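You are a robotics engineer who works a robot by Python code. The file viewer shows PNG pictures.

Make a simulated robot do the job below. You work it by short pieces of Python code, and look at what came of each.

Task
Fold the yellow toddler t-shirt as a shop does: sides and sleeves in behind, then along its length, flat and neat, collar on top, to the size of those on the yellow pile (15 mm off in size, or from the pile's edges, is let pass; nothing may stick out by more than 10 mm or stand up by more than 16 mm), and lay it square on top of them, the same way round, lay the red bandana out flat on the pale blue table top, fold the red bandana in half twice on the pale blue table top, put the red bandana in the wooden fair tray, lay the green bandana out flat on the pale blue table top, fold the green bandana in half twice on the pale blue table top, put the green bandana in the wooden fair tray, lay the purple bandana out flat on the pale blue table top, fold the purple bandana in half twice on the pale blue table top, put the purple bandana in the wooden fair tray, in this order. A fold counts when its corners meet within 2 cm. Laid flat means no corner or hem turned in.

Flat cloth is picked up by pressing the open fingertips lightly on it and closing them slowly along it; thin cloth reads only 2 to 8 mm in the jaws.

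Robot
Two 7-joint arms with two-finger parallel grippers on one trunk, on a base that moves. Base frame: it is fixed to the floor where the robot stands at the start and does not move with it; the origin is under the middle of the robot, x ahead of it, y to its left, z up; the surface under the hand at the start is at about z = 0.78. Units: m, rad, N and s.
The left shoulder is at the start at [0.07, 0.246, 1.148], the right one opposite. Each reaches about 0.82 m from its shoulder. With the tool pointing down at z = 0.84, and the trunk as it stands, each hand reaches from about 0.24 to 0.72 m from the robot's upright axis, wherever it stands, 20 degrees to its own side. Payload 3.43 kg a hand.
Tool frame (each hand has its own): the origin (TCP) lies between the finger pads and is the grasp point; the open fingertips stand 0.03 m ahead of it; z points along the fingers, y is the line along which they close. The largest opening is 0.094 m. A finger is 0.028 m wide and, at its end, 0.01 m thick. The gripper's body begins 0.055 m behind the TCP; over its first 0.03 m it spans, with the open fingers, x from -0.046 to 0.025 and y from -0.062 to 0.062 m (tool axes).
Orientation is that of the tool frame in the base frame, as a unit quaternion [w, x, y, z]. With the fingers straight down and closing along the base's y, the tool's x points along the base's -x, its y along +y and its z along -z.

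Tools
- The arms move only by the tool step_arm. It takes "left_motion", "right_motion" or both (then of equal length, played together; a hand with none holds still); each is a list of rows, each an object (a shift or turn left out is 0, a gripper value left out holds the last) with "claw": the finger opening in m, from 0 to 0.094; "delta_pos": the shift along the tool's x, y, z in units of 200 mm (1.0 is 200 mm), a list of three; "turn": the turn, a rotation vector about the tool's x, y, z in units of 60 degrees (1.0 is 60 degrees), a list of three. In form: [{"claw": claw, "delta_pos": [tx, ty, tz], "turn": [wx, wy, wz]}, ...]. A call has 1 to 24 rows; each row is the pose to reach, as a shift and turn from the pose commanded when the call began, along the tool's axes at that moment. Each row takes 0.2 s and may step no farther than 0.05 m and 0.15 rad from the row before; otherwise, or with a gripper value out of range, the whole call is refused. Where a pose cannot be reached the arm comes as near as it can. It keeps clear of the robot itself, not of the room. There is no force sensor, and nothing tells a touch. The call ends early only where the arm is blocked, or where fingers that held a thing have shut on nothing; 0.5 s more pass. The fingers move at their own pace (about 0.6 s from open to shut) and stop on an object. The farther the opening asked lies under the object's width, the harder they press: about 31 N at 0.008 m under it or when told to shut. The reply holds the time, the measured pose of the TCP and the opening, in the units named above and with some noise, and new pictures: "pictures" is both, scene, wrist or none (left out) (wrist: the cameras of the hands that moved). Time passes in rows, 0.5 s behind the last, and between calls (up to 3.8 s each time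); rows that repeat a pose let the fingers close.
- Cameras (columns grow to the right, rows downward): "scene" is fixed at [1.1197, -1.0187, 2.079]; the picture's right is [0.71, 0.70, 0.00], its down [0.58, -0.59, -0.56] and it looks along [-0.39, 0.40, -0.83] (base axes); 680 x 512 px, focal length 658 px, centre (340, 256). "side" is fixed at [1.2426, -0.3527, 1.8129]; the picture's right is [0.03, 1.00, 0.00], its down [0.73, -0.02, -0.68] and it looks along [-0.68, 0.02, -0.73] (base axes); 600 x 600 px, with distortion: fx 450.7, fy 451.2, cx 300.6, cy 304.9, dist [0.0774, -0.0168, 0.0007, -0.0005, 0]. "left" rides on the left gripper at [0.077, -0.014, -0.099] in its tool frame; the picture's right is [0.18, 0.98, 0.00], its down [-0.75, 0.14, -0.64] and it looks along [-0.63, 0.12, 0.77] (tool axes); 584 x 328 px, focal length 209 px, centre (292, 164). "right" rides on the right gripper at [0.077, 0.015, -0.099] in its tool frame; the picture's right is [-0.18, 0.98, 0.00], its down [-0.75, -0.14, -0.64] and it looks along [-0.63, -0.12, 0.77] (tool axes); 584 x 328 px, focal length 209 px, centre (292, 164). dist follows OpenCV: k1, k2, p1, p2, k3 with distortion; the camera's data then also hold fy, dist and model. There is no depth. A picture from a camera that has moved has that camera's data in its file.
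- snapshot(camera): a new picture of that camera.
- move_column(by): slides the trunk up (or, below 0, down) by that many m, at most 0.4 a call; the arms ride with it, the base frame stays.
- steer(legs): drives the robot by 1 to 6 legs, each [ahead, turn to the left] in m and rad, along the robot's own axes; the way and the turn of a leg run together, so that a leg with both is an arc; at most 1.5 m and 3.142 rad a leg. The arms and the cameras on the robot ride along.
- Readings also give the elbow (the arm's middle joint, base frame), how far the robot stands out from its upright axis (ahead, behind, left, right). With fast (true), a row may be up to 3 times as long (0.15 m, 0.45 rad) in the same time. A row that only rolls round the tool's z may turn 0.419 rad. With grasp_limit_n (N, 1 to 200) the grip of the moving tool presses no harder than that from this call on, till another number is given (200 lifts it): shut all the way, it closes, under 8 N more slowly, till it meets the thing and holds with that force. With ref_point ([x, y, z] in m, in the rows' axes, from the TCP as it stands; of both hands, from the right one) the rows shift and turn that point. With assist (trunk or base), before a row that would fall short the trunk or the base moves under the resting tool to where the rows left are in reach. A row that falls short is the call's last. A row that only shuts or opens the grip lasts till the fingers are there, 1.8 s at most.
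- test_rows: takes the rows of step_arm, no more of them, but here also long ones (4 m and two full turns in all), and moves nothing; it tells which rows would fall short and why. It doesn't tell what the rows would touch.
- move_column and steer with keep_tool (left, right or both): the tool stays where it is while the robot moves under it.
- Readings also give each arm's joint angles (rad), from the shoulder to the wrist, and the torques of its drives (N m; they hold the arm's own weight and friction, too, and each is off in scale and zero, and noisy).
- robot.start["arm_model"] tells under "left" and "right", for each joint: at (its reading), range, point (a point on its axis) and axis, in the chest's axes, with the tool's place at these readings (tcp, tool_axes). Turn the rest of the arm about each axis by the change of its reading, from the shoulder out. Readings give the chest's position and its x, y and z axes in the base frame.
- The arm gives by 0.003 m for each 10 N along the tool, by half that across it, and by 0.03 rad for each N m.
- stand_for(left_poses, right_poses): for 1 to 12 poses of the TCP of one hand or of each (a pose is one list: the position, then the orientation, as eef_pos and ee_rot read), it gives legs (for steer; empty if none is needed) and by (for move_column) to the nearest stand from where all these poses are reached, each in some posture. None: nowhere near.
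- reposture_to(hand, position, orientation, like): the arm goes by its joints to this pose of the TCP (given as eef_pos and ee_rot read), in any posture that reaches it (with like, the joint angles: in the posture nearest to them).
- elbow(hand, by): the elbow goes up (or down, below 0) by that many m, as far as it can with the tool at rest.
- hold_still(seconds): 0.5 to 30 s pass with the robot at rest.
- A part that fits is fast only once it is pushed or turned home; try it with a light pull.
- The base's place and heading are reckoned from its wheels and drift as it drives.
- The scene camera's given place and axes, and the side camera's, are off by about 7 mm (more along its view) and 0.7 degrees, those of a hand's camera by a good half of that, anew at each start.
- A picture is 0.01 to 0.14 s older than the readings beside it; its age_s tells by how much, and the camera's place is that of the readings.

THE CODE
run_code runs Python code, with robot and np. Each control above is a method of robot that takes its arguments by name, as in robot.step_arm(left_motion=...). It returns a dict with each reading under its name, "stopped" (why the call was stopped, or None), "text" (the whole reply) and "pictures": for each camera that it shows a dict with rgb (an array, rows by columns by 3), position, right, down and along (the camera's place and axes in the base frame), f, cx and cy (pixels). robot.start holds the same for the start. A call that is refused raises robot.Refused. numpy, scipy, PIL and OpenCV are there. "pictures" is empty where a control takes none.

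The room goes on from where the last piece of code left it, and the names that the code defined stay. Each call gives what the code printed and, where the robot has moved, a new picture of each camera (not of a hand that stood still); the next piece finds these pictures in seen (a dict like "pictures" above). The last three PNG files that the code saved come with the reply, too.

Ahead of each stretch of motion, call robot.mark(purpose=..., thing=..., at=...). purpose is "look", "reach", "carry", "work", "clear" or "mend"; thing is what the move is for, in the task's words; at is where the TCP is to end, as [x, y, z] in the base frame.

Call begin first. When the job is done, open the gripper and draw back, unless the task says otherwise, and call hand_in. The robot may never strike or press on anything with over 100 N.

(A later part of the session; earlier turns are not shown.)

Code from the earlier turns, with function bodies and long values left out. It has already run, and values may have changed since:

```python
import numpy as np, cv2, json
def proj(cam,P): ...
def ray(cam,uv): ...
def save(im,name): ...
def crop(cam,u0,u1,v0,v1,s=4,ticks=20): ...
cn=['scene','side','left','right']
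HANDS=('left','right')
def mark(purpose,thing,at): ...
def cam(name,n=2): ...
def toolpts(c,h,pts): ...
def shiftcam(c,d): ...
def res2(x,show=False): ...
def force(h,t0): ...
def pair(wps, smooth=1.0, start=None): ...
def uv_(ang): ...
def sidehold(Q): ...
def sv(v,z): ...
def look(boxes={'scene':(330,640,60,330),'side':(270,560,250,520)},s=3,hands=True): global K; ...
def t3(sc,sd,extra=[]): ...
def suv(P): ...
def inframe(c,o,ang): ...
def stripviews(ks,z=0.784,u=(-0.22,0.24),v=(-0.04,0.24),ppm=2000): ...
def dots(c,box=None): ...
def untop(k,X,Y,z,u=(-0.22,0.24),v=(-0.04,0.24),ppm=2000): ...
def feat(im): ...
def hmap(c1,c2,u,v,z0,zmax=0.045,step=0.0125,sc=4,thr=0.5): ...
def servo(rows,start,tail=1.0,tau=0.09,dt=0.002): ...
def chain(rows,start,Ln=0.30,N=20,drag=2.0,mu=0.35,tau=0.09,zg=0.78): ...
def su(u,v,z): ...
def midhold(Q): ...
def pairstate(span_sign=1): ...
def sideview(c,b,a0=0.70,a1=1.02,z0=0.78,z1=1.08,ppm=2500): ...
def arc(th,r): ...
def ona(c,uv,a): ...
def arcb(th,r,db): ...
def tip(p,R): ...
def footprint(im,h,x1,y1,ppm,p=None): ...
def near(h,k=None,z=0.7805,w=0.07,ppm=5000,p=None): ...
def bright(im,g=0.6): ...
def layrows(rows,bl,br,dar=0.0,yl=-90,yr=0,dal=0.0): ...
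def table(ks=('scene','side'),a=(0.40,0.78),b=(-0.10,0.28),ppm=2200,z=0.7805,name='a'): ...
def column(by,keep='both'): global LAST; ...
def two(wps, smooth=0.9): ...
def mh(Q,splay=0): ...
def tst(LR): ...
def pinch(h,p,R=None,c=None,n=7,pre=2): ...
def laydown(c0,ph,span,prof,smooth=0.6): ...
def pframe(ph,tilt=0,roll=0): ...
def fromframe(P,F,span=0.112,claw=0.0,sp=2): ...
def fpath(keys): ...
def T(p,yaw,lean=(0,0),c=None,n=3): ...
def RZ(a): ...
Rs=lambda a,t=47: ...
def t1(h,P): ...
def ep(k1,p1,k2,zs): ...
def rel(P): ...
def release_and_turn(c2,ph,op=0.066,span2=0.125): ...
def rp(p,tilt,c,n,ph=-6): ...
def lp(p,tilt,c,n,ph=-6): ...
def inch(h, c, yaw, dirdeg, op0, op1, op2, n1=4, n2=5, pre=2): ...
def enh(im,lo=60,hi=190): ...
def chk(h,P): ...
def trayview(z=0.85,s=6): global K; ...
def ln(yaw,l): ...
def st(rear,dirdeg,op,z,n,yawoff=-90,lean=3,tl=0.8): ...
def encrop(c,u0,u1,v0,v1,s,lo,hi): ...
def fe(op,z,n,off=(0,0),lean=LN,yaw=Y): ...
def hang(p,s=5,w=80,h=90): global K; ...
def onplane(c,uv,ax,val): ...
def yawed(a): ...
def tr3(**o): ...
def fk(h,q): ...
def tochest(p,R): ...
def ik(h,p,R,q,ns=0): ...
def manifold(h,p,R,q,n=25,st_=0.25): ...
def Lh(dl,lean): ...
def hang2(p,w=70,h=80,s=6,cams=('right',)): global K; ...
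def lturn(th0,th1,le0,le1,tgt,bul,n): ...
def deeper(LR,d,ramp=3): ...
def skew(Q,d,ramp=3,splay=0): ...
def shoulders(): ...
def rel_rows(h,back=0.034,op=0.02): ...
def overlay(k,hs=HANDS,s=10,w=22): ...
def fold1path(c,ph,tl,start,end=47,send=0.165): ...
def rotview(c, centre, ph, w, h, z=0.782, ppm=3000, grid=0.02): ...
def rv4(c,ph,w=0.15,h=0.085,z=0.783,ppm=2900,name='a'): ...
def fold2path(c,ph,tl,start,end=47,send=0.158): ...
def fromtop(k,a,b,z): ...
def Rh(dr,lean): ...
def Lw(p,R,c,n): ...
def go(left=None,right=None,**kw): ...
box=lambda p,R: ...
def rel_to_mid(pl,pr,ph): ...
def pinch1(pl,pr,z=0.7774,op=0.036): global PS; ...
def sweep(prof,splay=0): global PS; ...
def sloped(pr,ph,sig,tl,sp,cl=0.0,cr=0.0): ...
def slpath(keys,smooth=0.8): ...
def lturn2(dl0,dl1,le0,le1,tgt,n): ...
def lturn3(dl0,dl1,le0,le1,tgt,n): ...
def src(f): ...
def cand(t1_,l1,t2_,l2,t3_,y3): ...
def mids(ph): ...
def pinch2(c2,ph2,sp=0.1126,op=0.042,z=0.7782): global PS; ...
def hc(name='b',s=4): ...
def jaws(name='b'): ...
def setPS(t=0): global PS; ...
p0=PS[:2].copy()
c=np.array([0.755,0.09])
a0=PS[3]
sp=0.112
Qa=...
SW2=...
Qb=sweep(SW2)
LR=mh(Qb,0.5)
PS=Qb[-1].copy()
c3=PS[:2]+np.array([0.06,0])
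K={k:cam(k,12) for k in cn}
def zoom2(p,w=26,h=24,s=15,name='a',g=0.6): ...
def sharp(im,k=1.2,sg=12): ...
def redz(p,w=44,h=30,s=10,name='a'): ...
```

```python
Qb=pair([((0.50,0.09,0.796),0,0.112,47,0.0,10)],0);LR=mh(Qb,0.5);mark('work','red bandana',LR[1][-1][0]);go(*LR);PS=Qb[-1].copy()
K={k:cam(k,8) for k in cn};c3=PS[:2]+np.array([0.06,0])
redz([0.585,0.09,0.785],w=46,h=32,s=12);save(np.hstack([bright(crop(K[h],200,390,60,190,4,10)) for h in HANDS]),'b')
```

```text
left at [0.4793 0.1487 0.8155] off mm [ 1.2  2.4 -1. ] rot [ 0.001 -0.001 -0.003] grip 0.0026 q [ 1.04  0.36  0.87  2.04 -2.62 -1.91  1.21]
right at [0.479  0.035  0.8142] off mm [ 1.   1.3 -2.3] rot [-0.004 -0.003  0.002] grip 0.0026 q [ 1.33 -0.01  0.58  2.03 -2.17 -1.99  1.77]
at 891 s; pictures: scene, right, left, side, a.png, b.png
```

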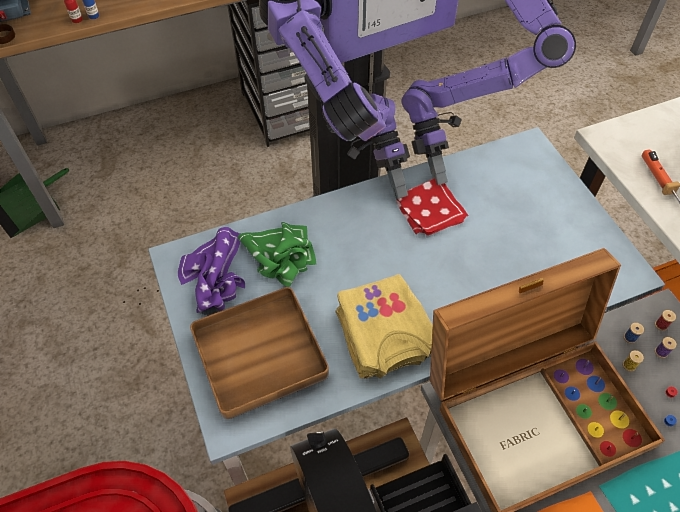

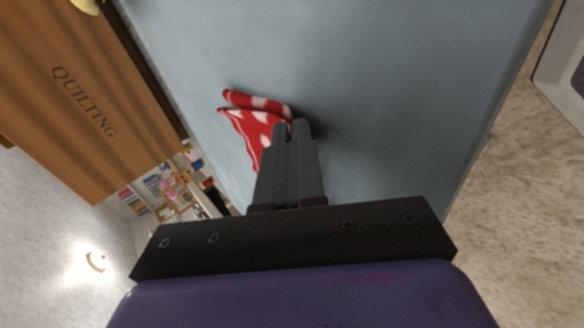

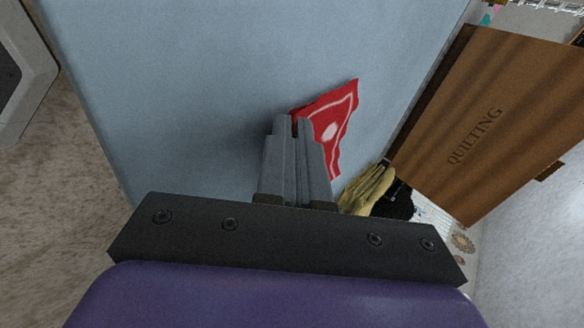

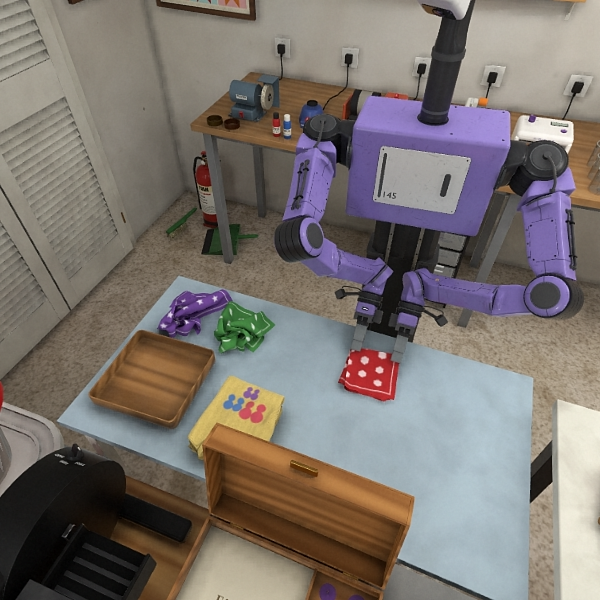

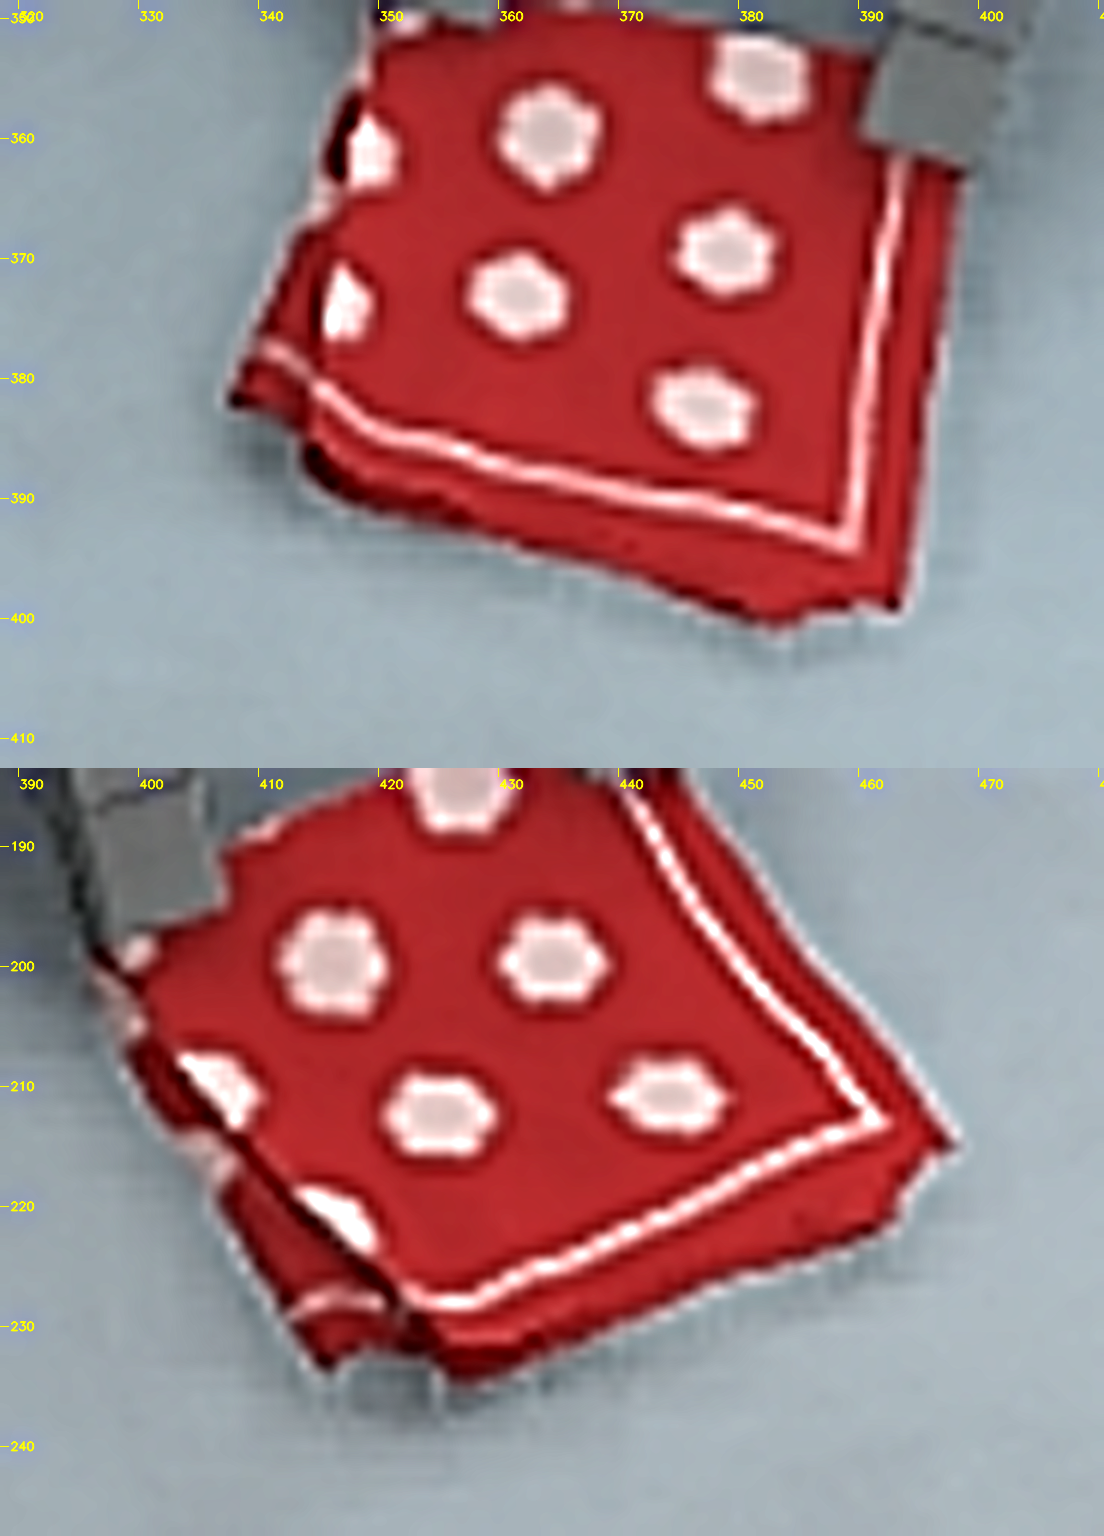

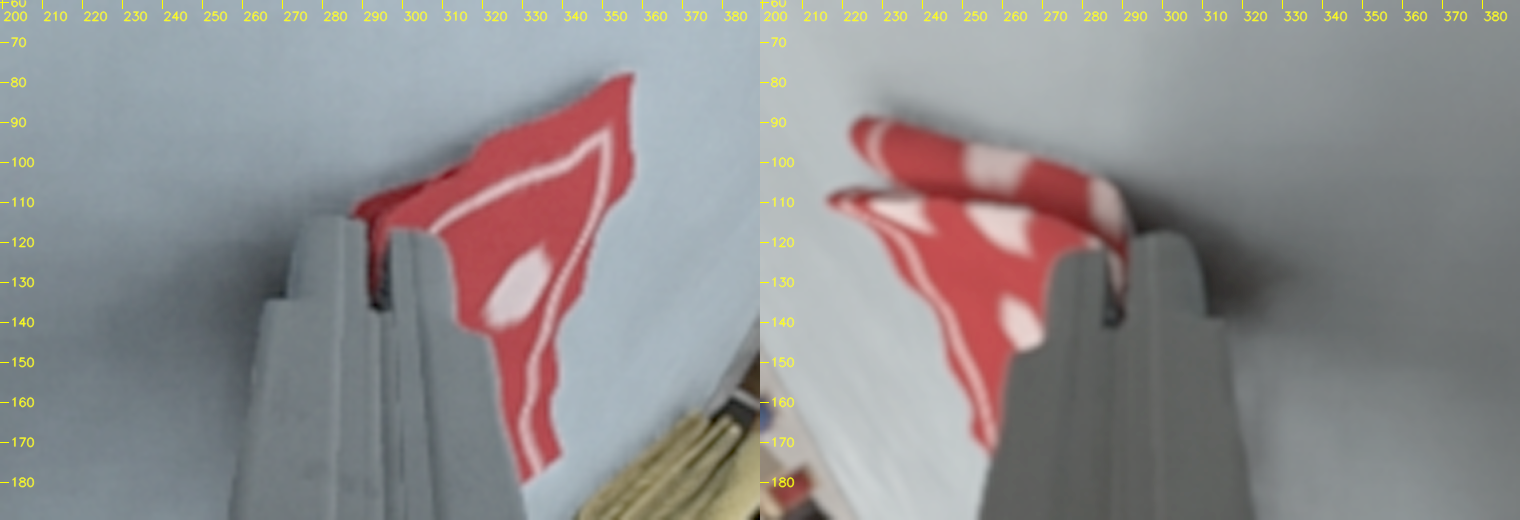

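```python
Qa=pair([((0.53,0.09,0.85),0,0.112,47,0,3),((0.60,0.09,0.925),0,0.112,49,0,4),((0.79,0.09,0.925),0,0.112,55,0,7)],0.8)
LR=mh(Qa,0.5);mark('mend','red bandana',LR[1][-1][0]);go(*LR);PS=Qa[-1].copy()
hang2([0.79,0.09,0.865],w=50,h=50,s=8,cams=('right','left'))
save(np.hstack([bright(crop(K['left'],150,310,30,210,5,10)),bright(crop(K['right'],270,430,30,210,5,10))]),'b')
```

```text
left at [0.7671 0.1471 0.9409] off mm [ 1.7  0.9 -1.3] rot [ 0.005  0.002 -0.007] grip 0.0026 q [ 1.46  0.33  1.1   1.62 -2.49 -1.24  0.62]
right at [0.7651 0.0362 0.9411] off mm [-0.4  2.5 -1.1] rot [-0.006 -0.006  0.002] grip 0.0026 q [ 1.78  0.22  0.69  1.73 -2.33 -1.23  1.05]
at 897 s; pictures: scene, right, left, side, a.png, b.png
```

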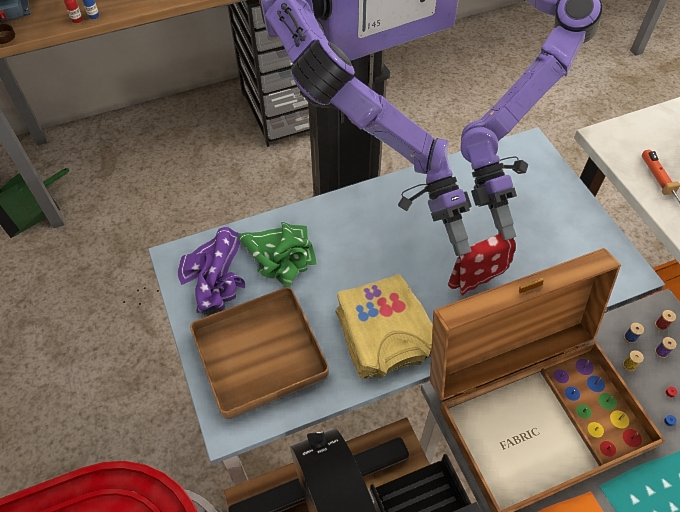

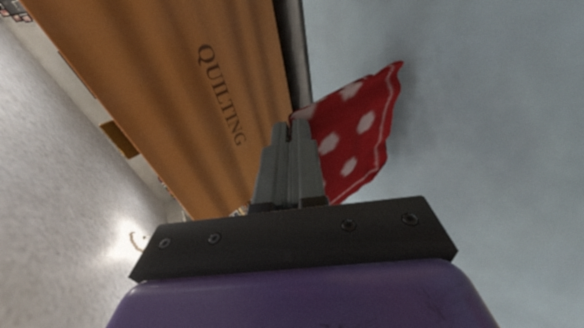

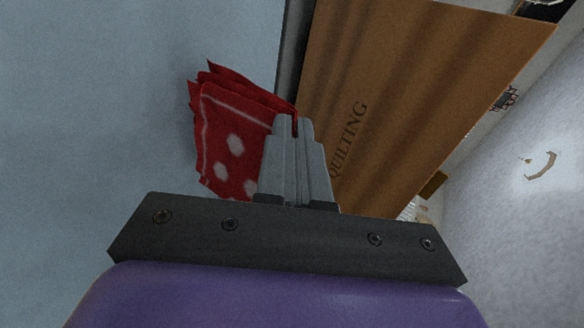

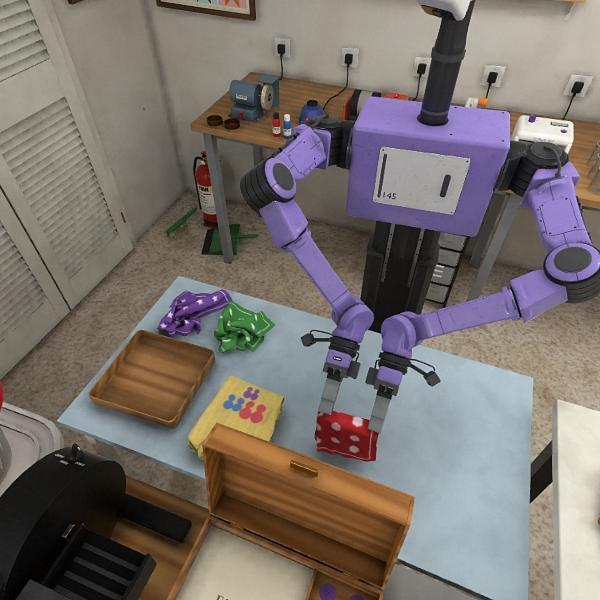

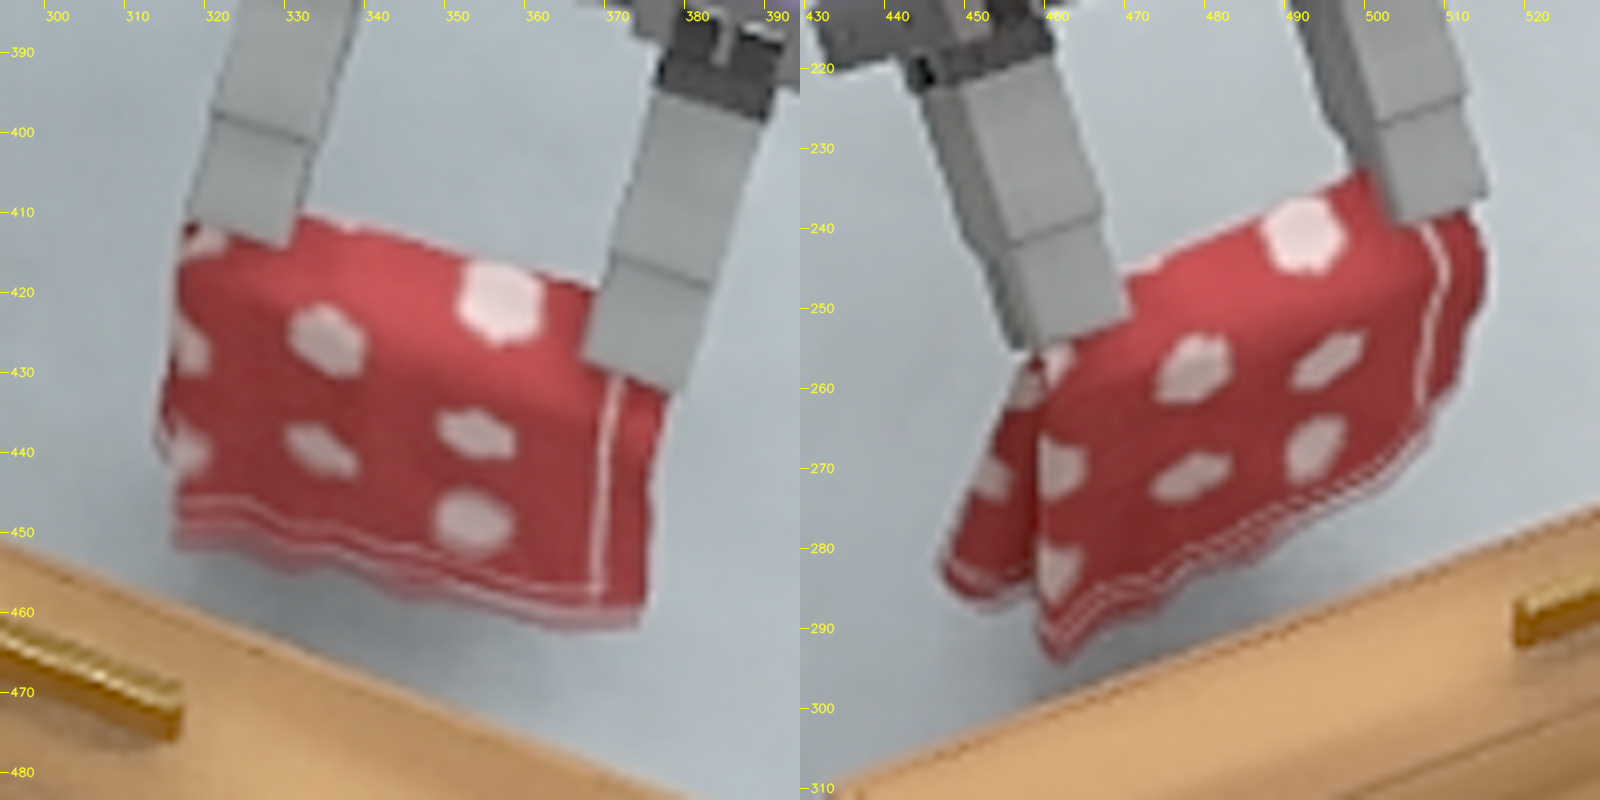

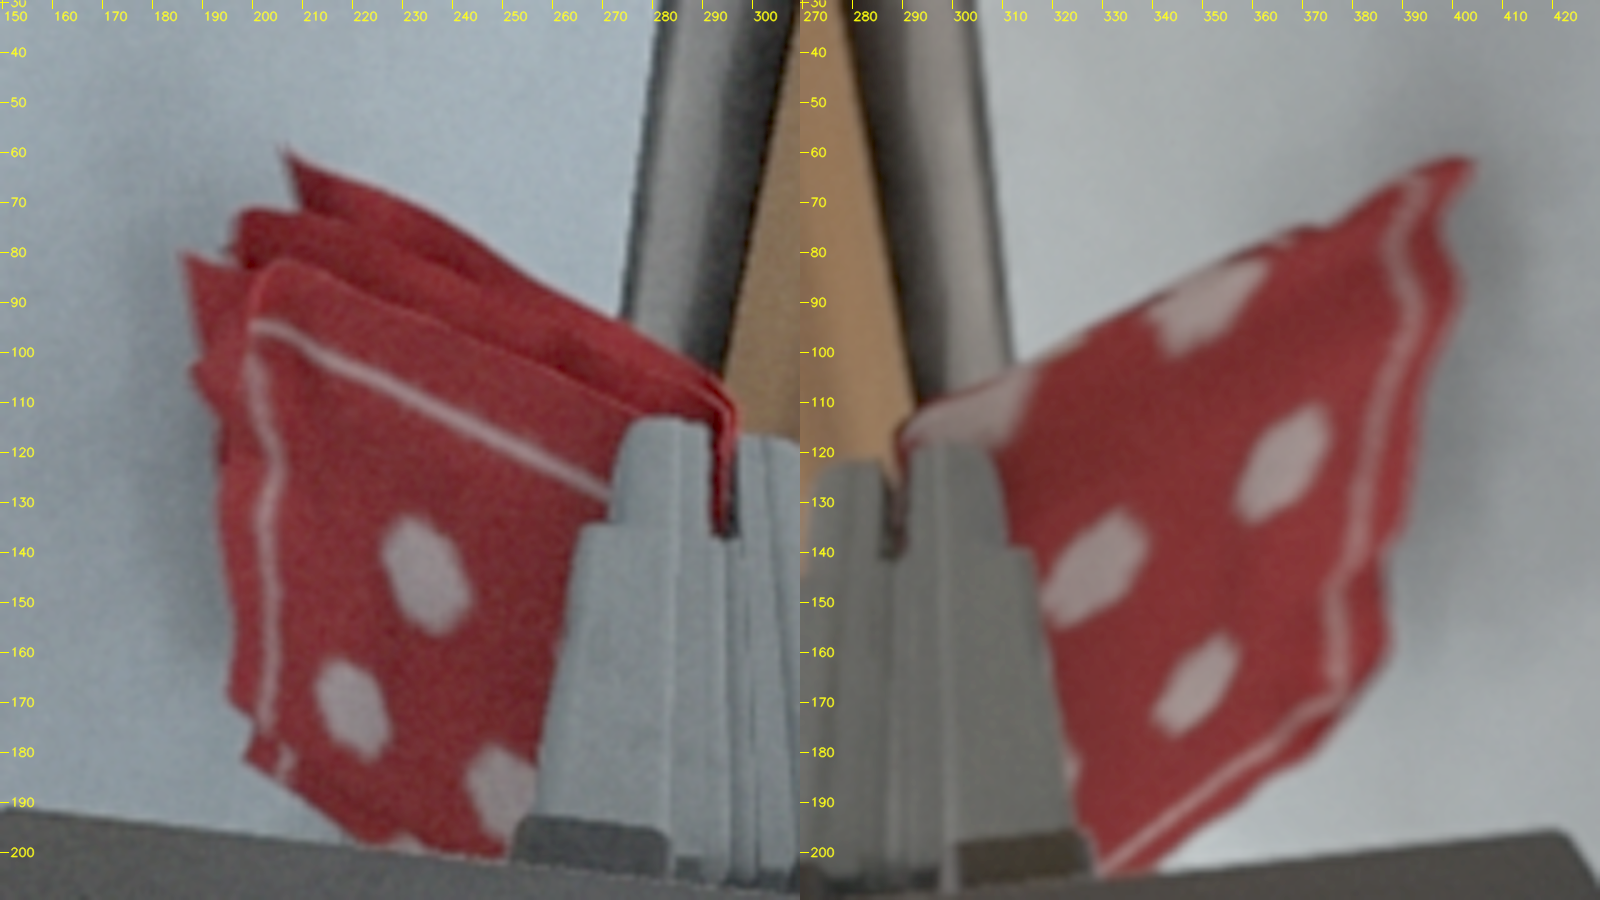

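```python
K={k:cam(k,4) for k in cn}
p=np.array([0.80,0.09,0.84]);u0,v0=proj(K['side'],p).astype(int);u1,v1=proj(K['scene'],p).astype(int)
save(np.hstack([bright(crop(K['side'],u0-42,u0+42,v0-42,v0+42,10,10)),bright(crop(K['scene'],u1-42,u1+42,v1-42,v1+42,10,10))]),'a')
save(np.hstack([bright(crop(K['left'],160,300,40,210,6,10)),bright(crop(K['right'],280,420,40,210,6,10))]),'b')
for k in cn:print(k,np.round(K[k]['position'],3))
```

```text
scene [ 1.433 -0.501  2.083]
side [1.273 0.166 1.81 ]
left [0.681 0.225 0.986]
right [ 0.675 -0.043  0.985]
at 897 s; pictures: a.png, b.png
```

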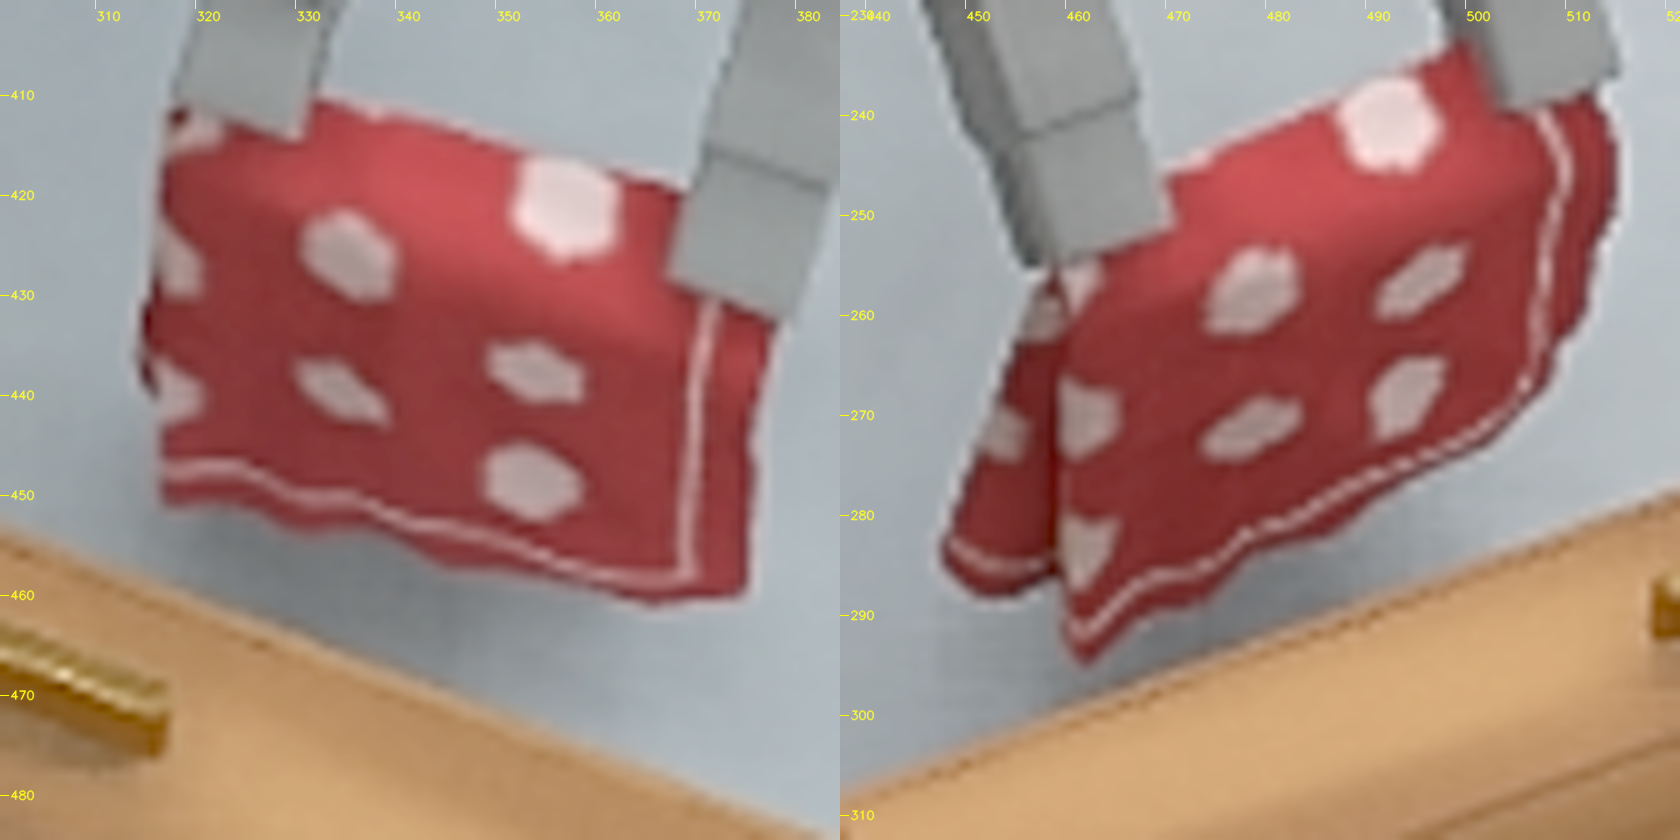

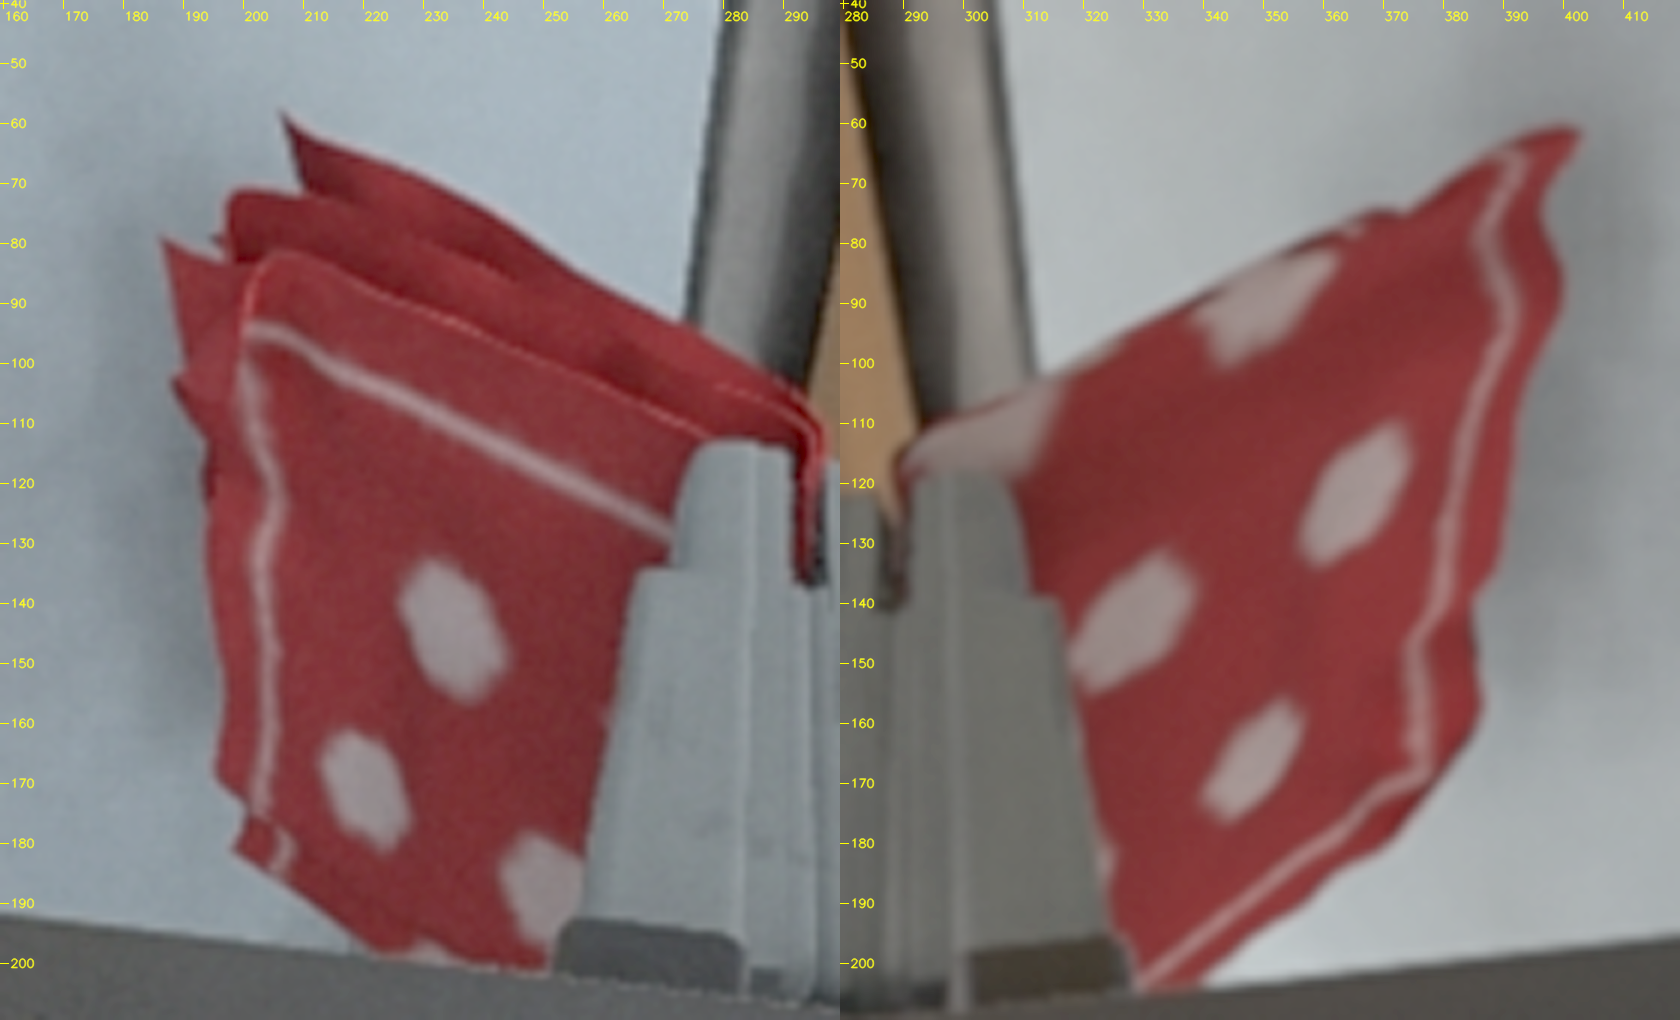

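```python
print('front spine corner');tr3(side=(316.5,450.5),scene=(462,294.5),left=(198.5,181))
print('rear spine corner');tr3(side=(315,439),scene=(448,283.5),right=(402,61))
print('front free corner');tr3(side=(375,460),left=(206.5,58.5))
print('front border corner');tr3(side=(369,457.5),scene=(506,266.5))
print('rear border corner');tr3(left=(200.5,94),right=(376.5,169))
print('rear border at spine');tr3(right=(393,65),scene=(448.5,282.5))
print('front border at spine');tr3(side=(316.5,447.5),scene=(460.5,291),left=(205,185))
print('rear dots');tr3(left=(235,145),right=(348,166));tr3(left=(219,171),right=(365,122));tr3(left=(248,188),right=(328,143))
print('front dots');tr3(side=(353.5,448.5),scene=(494,268));tr3(side=(354,437.5),scene=(495.5,256.5));tr3(side=(334.5,439.5),scene=(478.5,271));tr3(side=(335,426),scene=(478.5,257.5));tr3(side=(357,421),scene=(492.5,241))
```

```text
front spine corner
[0.8099 0.0301 0.8015] [(-0.6, -5.3), (-5.9, -2.3), (8.9, -17.4)] {'right': (380.1, 69.4)}
rear spine corner
[0.7891 0.0219 0.8011] [(0.6, -2.7), (0.7, 2.8), (-0.5, 1.7)] {'left': (194.0, 175.6)}
front free corner
[0.8036 0.1674 0.8237] [(-0.2, -0.2), (0.0, -0.7)] {'scene': (509.6, 265.9), 'right': (363.0, 183.0)}
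front border corner
[0.8071 0.154  0.8329] [(0.1, -0.2), (0.1, 0.2)] {'left': (217.9, 76.8), 'right': (356.4, 178.0)}
rear border corner
[0.7925 0.1368 0.8204] [(-4.1, -0.1), (-3.1, -0.3)] {'scene': (495.2, 267.1), 'side': (362.8, 451.1)}
rear border at spine
[0.7874 0.0197 0.8157] [(-0.2, 0.5), (-0.2, 0.1)] {'side': (315.2, 432.4), 'left': (200.5, 183.3)}
front border at spine
[0.8084 0.0286 0.813 ] [(-0.8, -5.3), (-4.6, -1.7), (7.4, -15.8)] {'right': (373.5, 71.7)}
rear dots
[0.7932 0.1044 0.8658] [(-2.7, -0.1), (-2.5, -0.0)] {'scene': (486.5, 260.7), 'side': (350.6, 437.1)}
[0.7895 0.0603 0.8467] [(-1.7, 0.1), (-2.0, -0.0)] {'scene': (466.8, 270.3), 'side': (331.9, 432.9)}
[0.7922 0.0631 0.8884] [(-0.8, -0.0), (-0.9, 0.1)] {'scene': (471.5, 260.4), 'side': (333.7, 425.5)}
front dots
[0.8097 0.1171 0.8522] [(-0.0, 0.0), (-0.0, -0.0)] {'left': (235.3, 121.5), 'right': (343.5, 162.1)}
[0.8064 0.1133 0.8953] [(0.0, -0.0), (0.0, 0.0)] {'left': (266.6, 146.0), 'right': (316.0, 179.8)}
[0.813  0.073  0.8691] [(0.1, -0.2), (0.1, 0.2)] {'left': (248.2, 162.6), 'right': (328.2, 134.8)}
[0.805  0.0688 0.9133] [(0.1, -0.2), (0.1, 0.2)] {'left': (274.6, 190.3), 'right': (296.7, 155.0)}
[0.7852 0.1106 0.928 ] [(-0.0, 0.2), (-0.1, -0.1)] {'left': (280.4, 177.9), 'right': (303.1, 206.9)}
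at 897 s; pictures: none, as the robot has not moved
```

```python
K={k:cam(k,16) for k in cn}
def enh(im,lo=None,hi=None):
    r=im[...,0].astype(float);m=(im[...,0].astype(int)-im[...,1])>25
    lo=np.percentile(r[m],1) if lo is None else lo;hi=np.percentile(r[m],99.5) if hi is None else hi
    o=im.copy();g=np.clip((r-lo)/(hi-lo),0,1)*255
    o[m]=np.stack([g,g*0.6,g*0.5],-1)[m].astype(np.uint8);return o
save(np.hstack([enh(crop(K['left'],178,228,52,122,16,10)),enh(crop(K['right'],350,400,130,200,16,10))]),'b')
for nm,uv in(('L1',(206.5,58.5)),('L2',(198,71.5)),('L3',(186.5,79)),('x',(195,79.5)),('L4',(205,82))):
    r=ray(K['left'],np.array(uv)+.5);P0=K['left']['position']
    print(nm,[np.round(P0+r*(a-P0[0])/r[0],3).tolist() for a in(0.79,0.80,0.81)])
```

```text
L1 [[0.79, 0.173, 0.842], [0.8, 0.169, 0.828], [0.81, 0.164, 0.815]]
L2 [[0.79, 0.16, 0.83], [0.8, 0.154, 0.815], [0.81, 0.148, 0.801]]
L3 [[0.79, 0.148, 0.812], [0.8, 0.141, 0.796], [0.81, 0.134, 0.78]]
x [[0.79, 0.152, 0.824], [0.8, 0.145, 0.81], [0.81, 0.138, 0.795]]
L4 [[0.79, 0.154, 0.837], [0.8, 0.148, 0.824], [0.81, 0.141, 0.81]]
at 897 s; pictures: b.png
```

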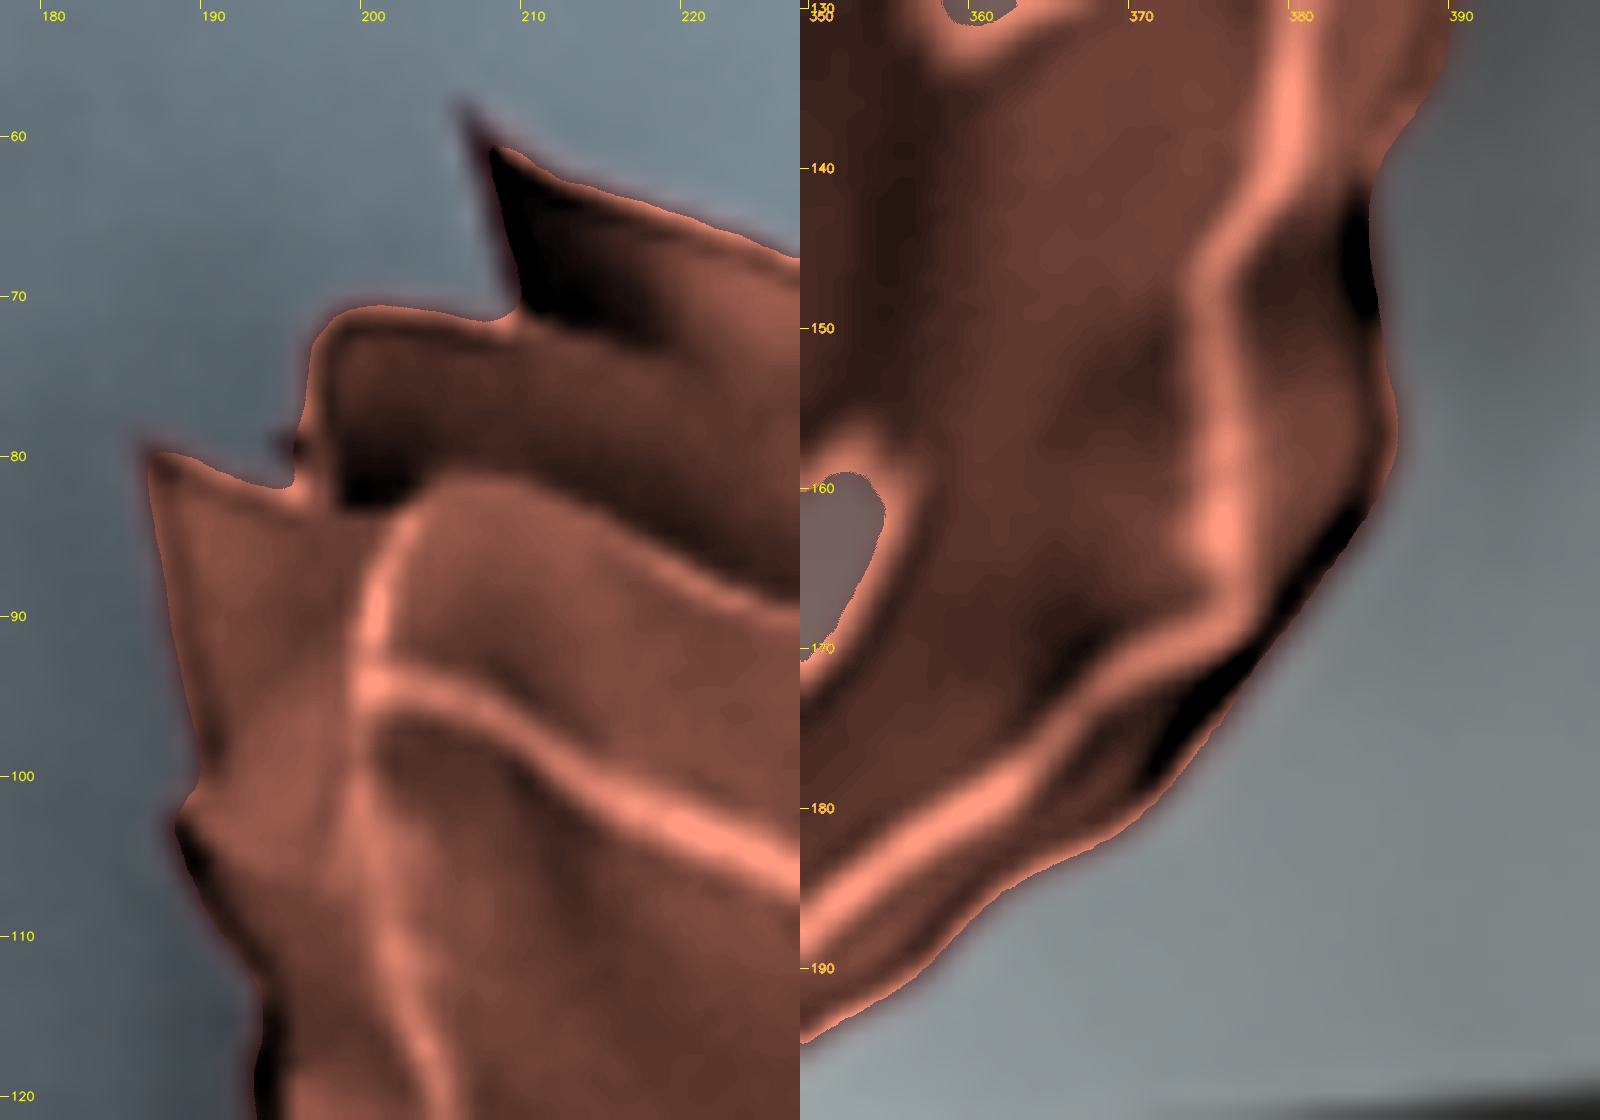

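```python
def revpath(a0,tl0,tl1,b=0.09,sp=0.112):
    Qa=pair([((a0+0.12,b,0.93),0,sp,22,0,7),((a0,b,0.915),0,sp,tl0,0,7)],0.8)
    prof=[(0.016,0.905,0.1,1),(0.04,0.894,0.25,1),(0.068,0.878,0.42,1),(0.098,0.856,0.6,1),(0.124,0.832,0.78,1),(0.144,0.811,0.92,1),(0.158,0.796,1,2)]
    Qb=pair([((a0+s,b,z),0,sp,tl0+(tl1-tl0)*k,0,n) for s,z,k,n in prof],0,start=Qa[-1])
    Qc=pair([((a0+0.158+0.03,b,0.803),0,sp,tl1+4,0.02,3)],0,start=Qb[-1])
    return Qa,Qb,Qc
for a0,t0,t1_ in((0.41,-15,-42),(0.42,-10,-35),(0.41,-10,-30)):
    Qa,Qb,Qc=revpath(a0,t0,t1_);LR=mh(np.vstack([Qa[::2],Qb,Qc]),0.5);print(a0,t0,t1_,tst(LR)[:500])
```

```text
0.41 -15 -42 every row is in reach
0.42 -10 -35 every row is in reach
0.41 -10 -30 every row is in reach
at 897 s; pictures: scene, side
```

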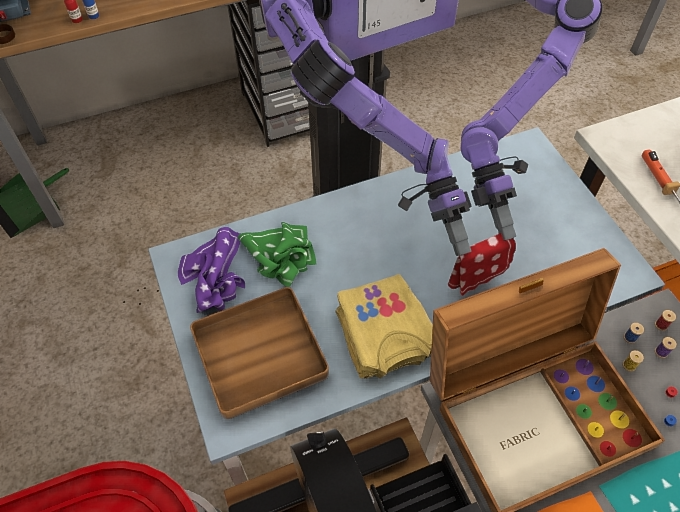

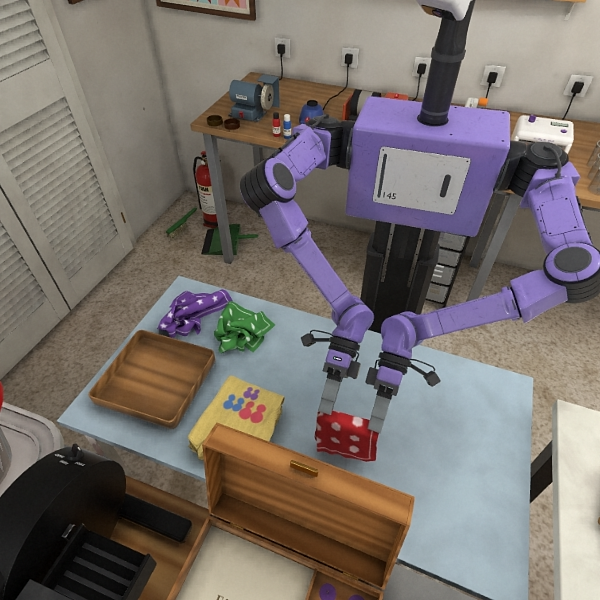

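```python
b0=0.09;sp=0.112
Qa=pair([((0.55,b0,0.932),0,sp,22,0,7),((0.42,b0,0.925),0,sp,-12,0,6),((0.388,b0,0.895),0,sp,-20,0,3)],0.8)
Qb=pair([((a,b0,z),0,sp,t,0,n) for a,z,t,n in[(0.388,0.888,-21,1),(0.42,0.882,-25,2),(0.47,0.864,-31,2),(0.515,0.838,-37,2),(0.548,0.811,-42,2),(0.566,0.7955,-45,2)]],0,start=Qa[-1])
LR=mh(np.vstack([Qa,Qb]),0.5);print(chk('left',LR[0]),chk('right',LR[1]))
mark('work','red bandana',LR[1][-1][0]);go(*LR);PS=Qb[-1].copy()
K={k:cam(k,4) for k in cn};c3=PS[:2]-np.array([0.06,0])
rv4(c3,0,w=0.09,h=0.09,z=0.785,ppm=4000);save(np.hstack([bright(crop(K[h],200,390,60,190,5,10)) for h in HANDS]),'b')
```

```text
[0.033 0.099] [0.033 0.099]
left at [0.5885 0.1482 0.8156] off mm [ 1.3  1.9 -1.1] rot [ 0.007 -0.001 -0.005] grip 0.0026 q [ 1.11 -0.06  1.23  0.6  -0.44 -2.07 -0.31]
right at [0.5875 0.0351 0.8149] off mm [ 0.3  1.3 -1.8] rot [-0.005 -0.005  0.001] grip 0.0026 q [ 1.25  0.13  1.01  0.91 -0.32 -1.78 -0.35]
at 904 s; pictures: scene, right, left, side, a.png, b.png
```

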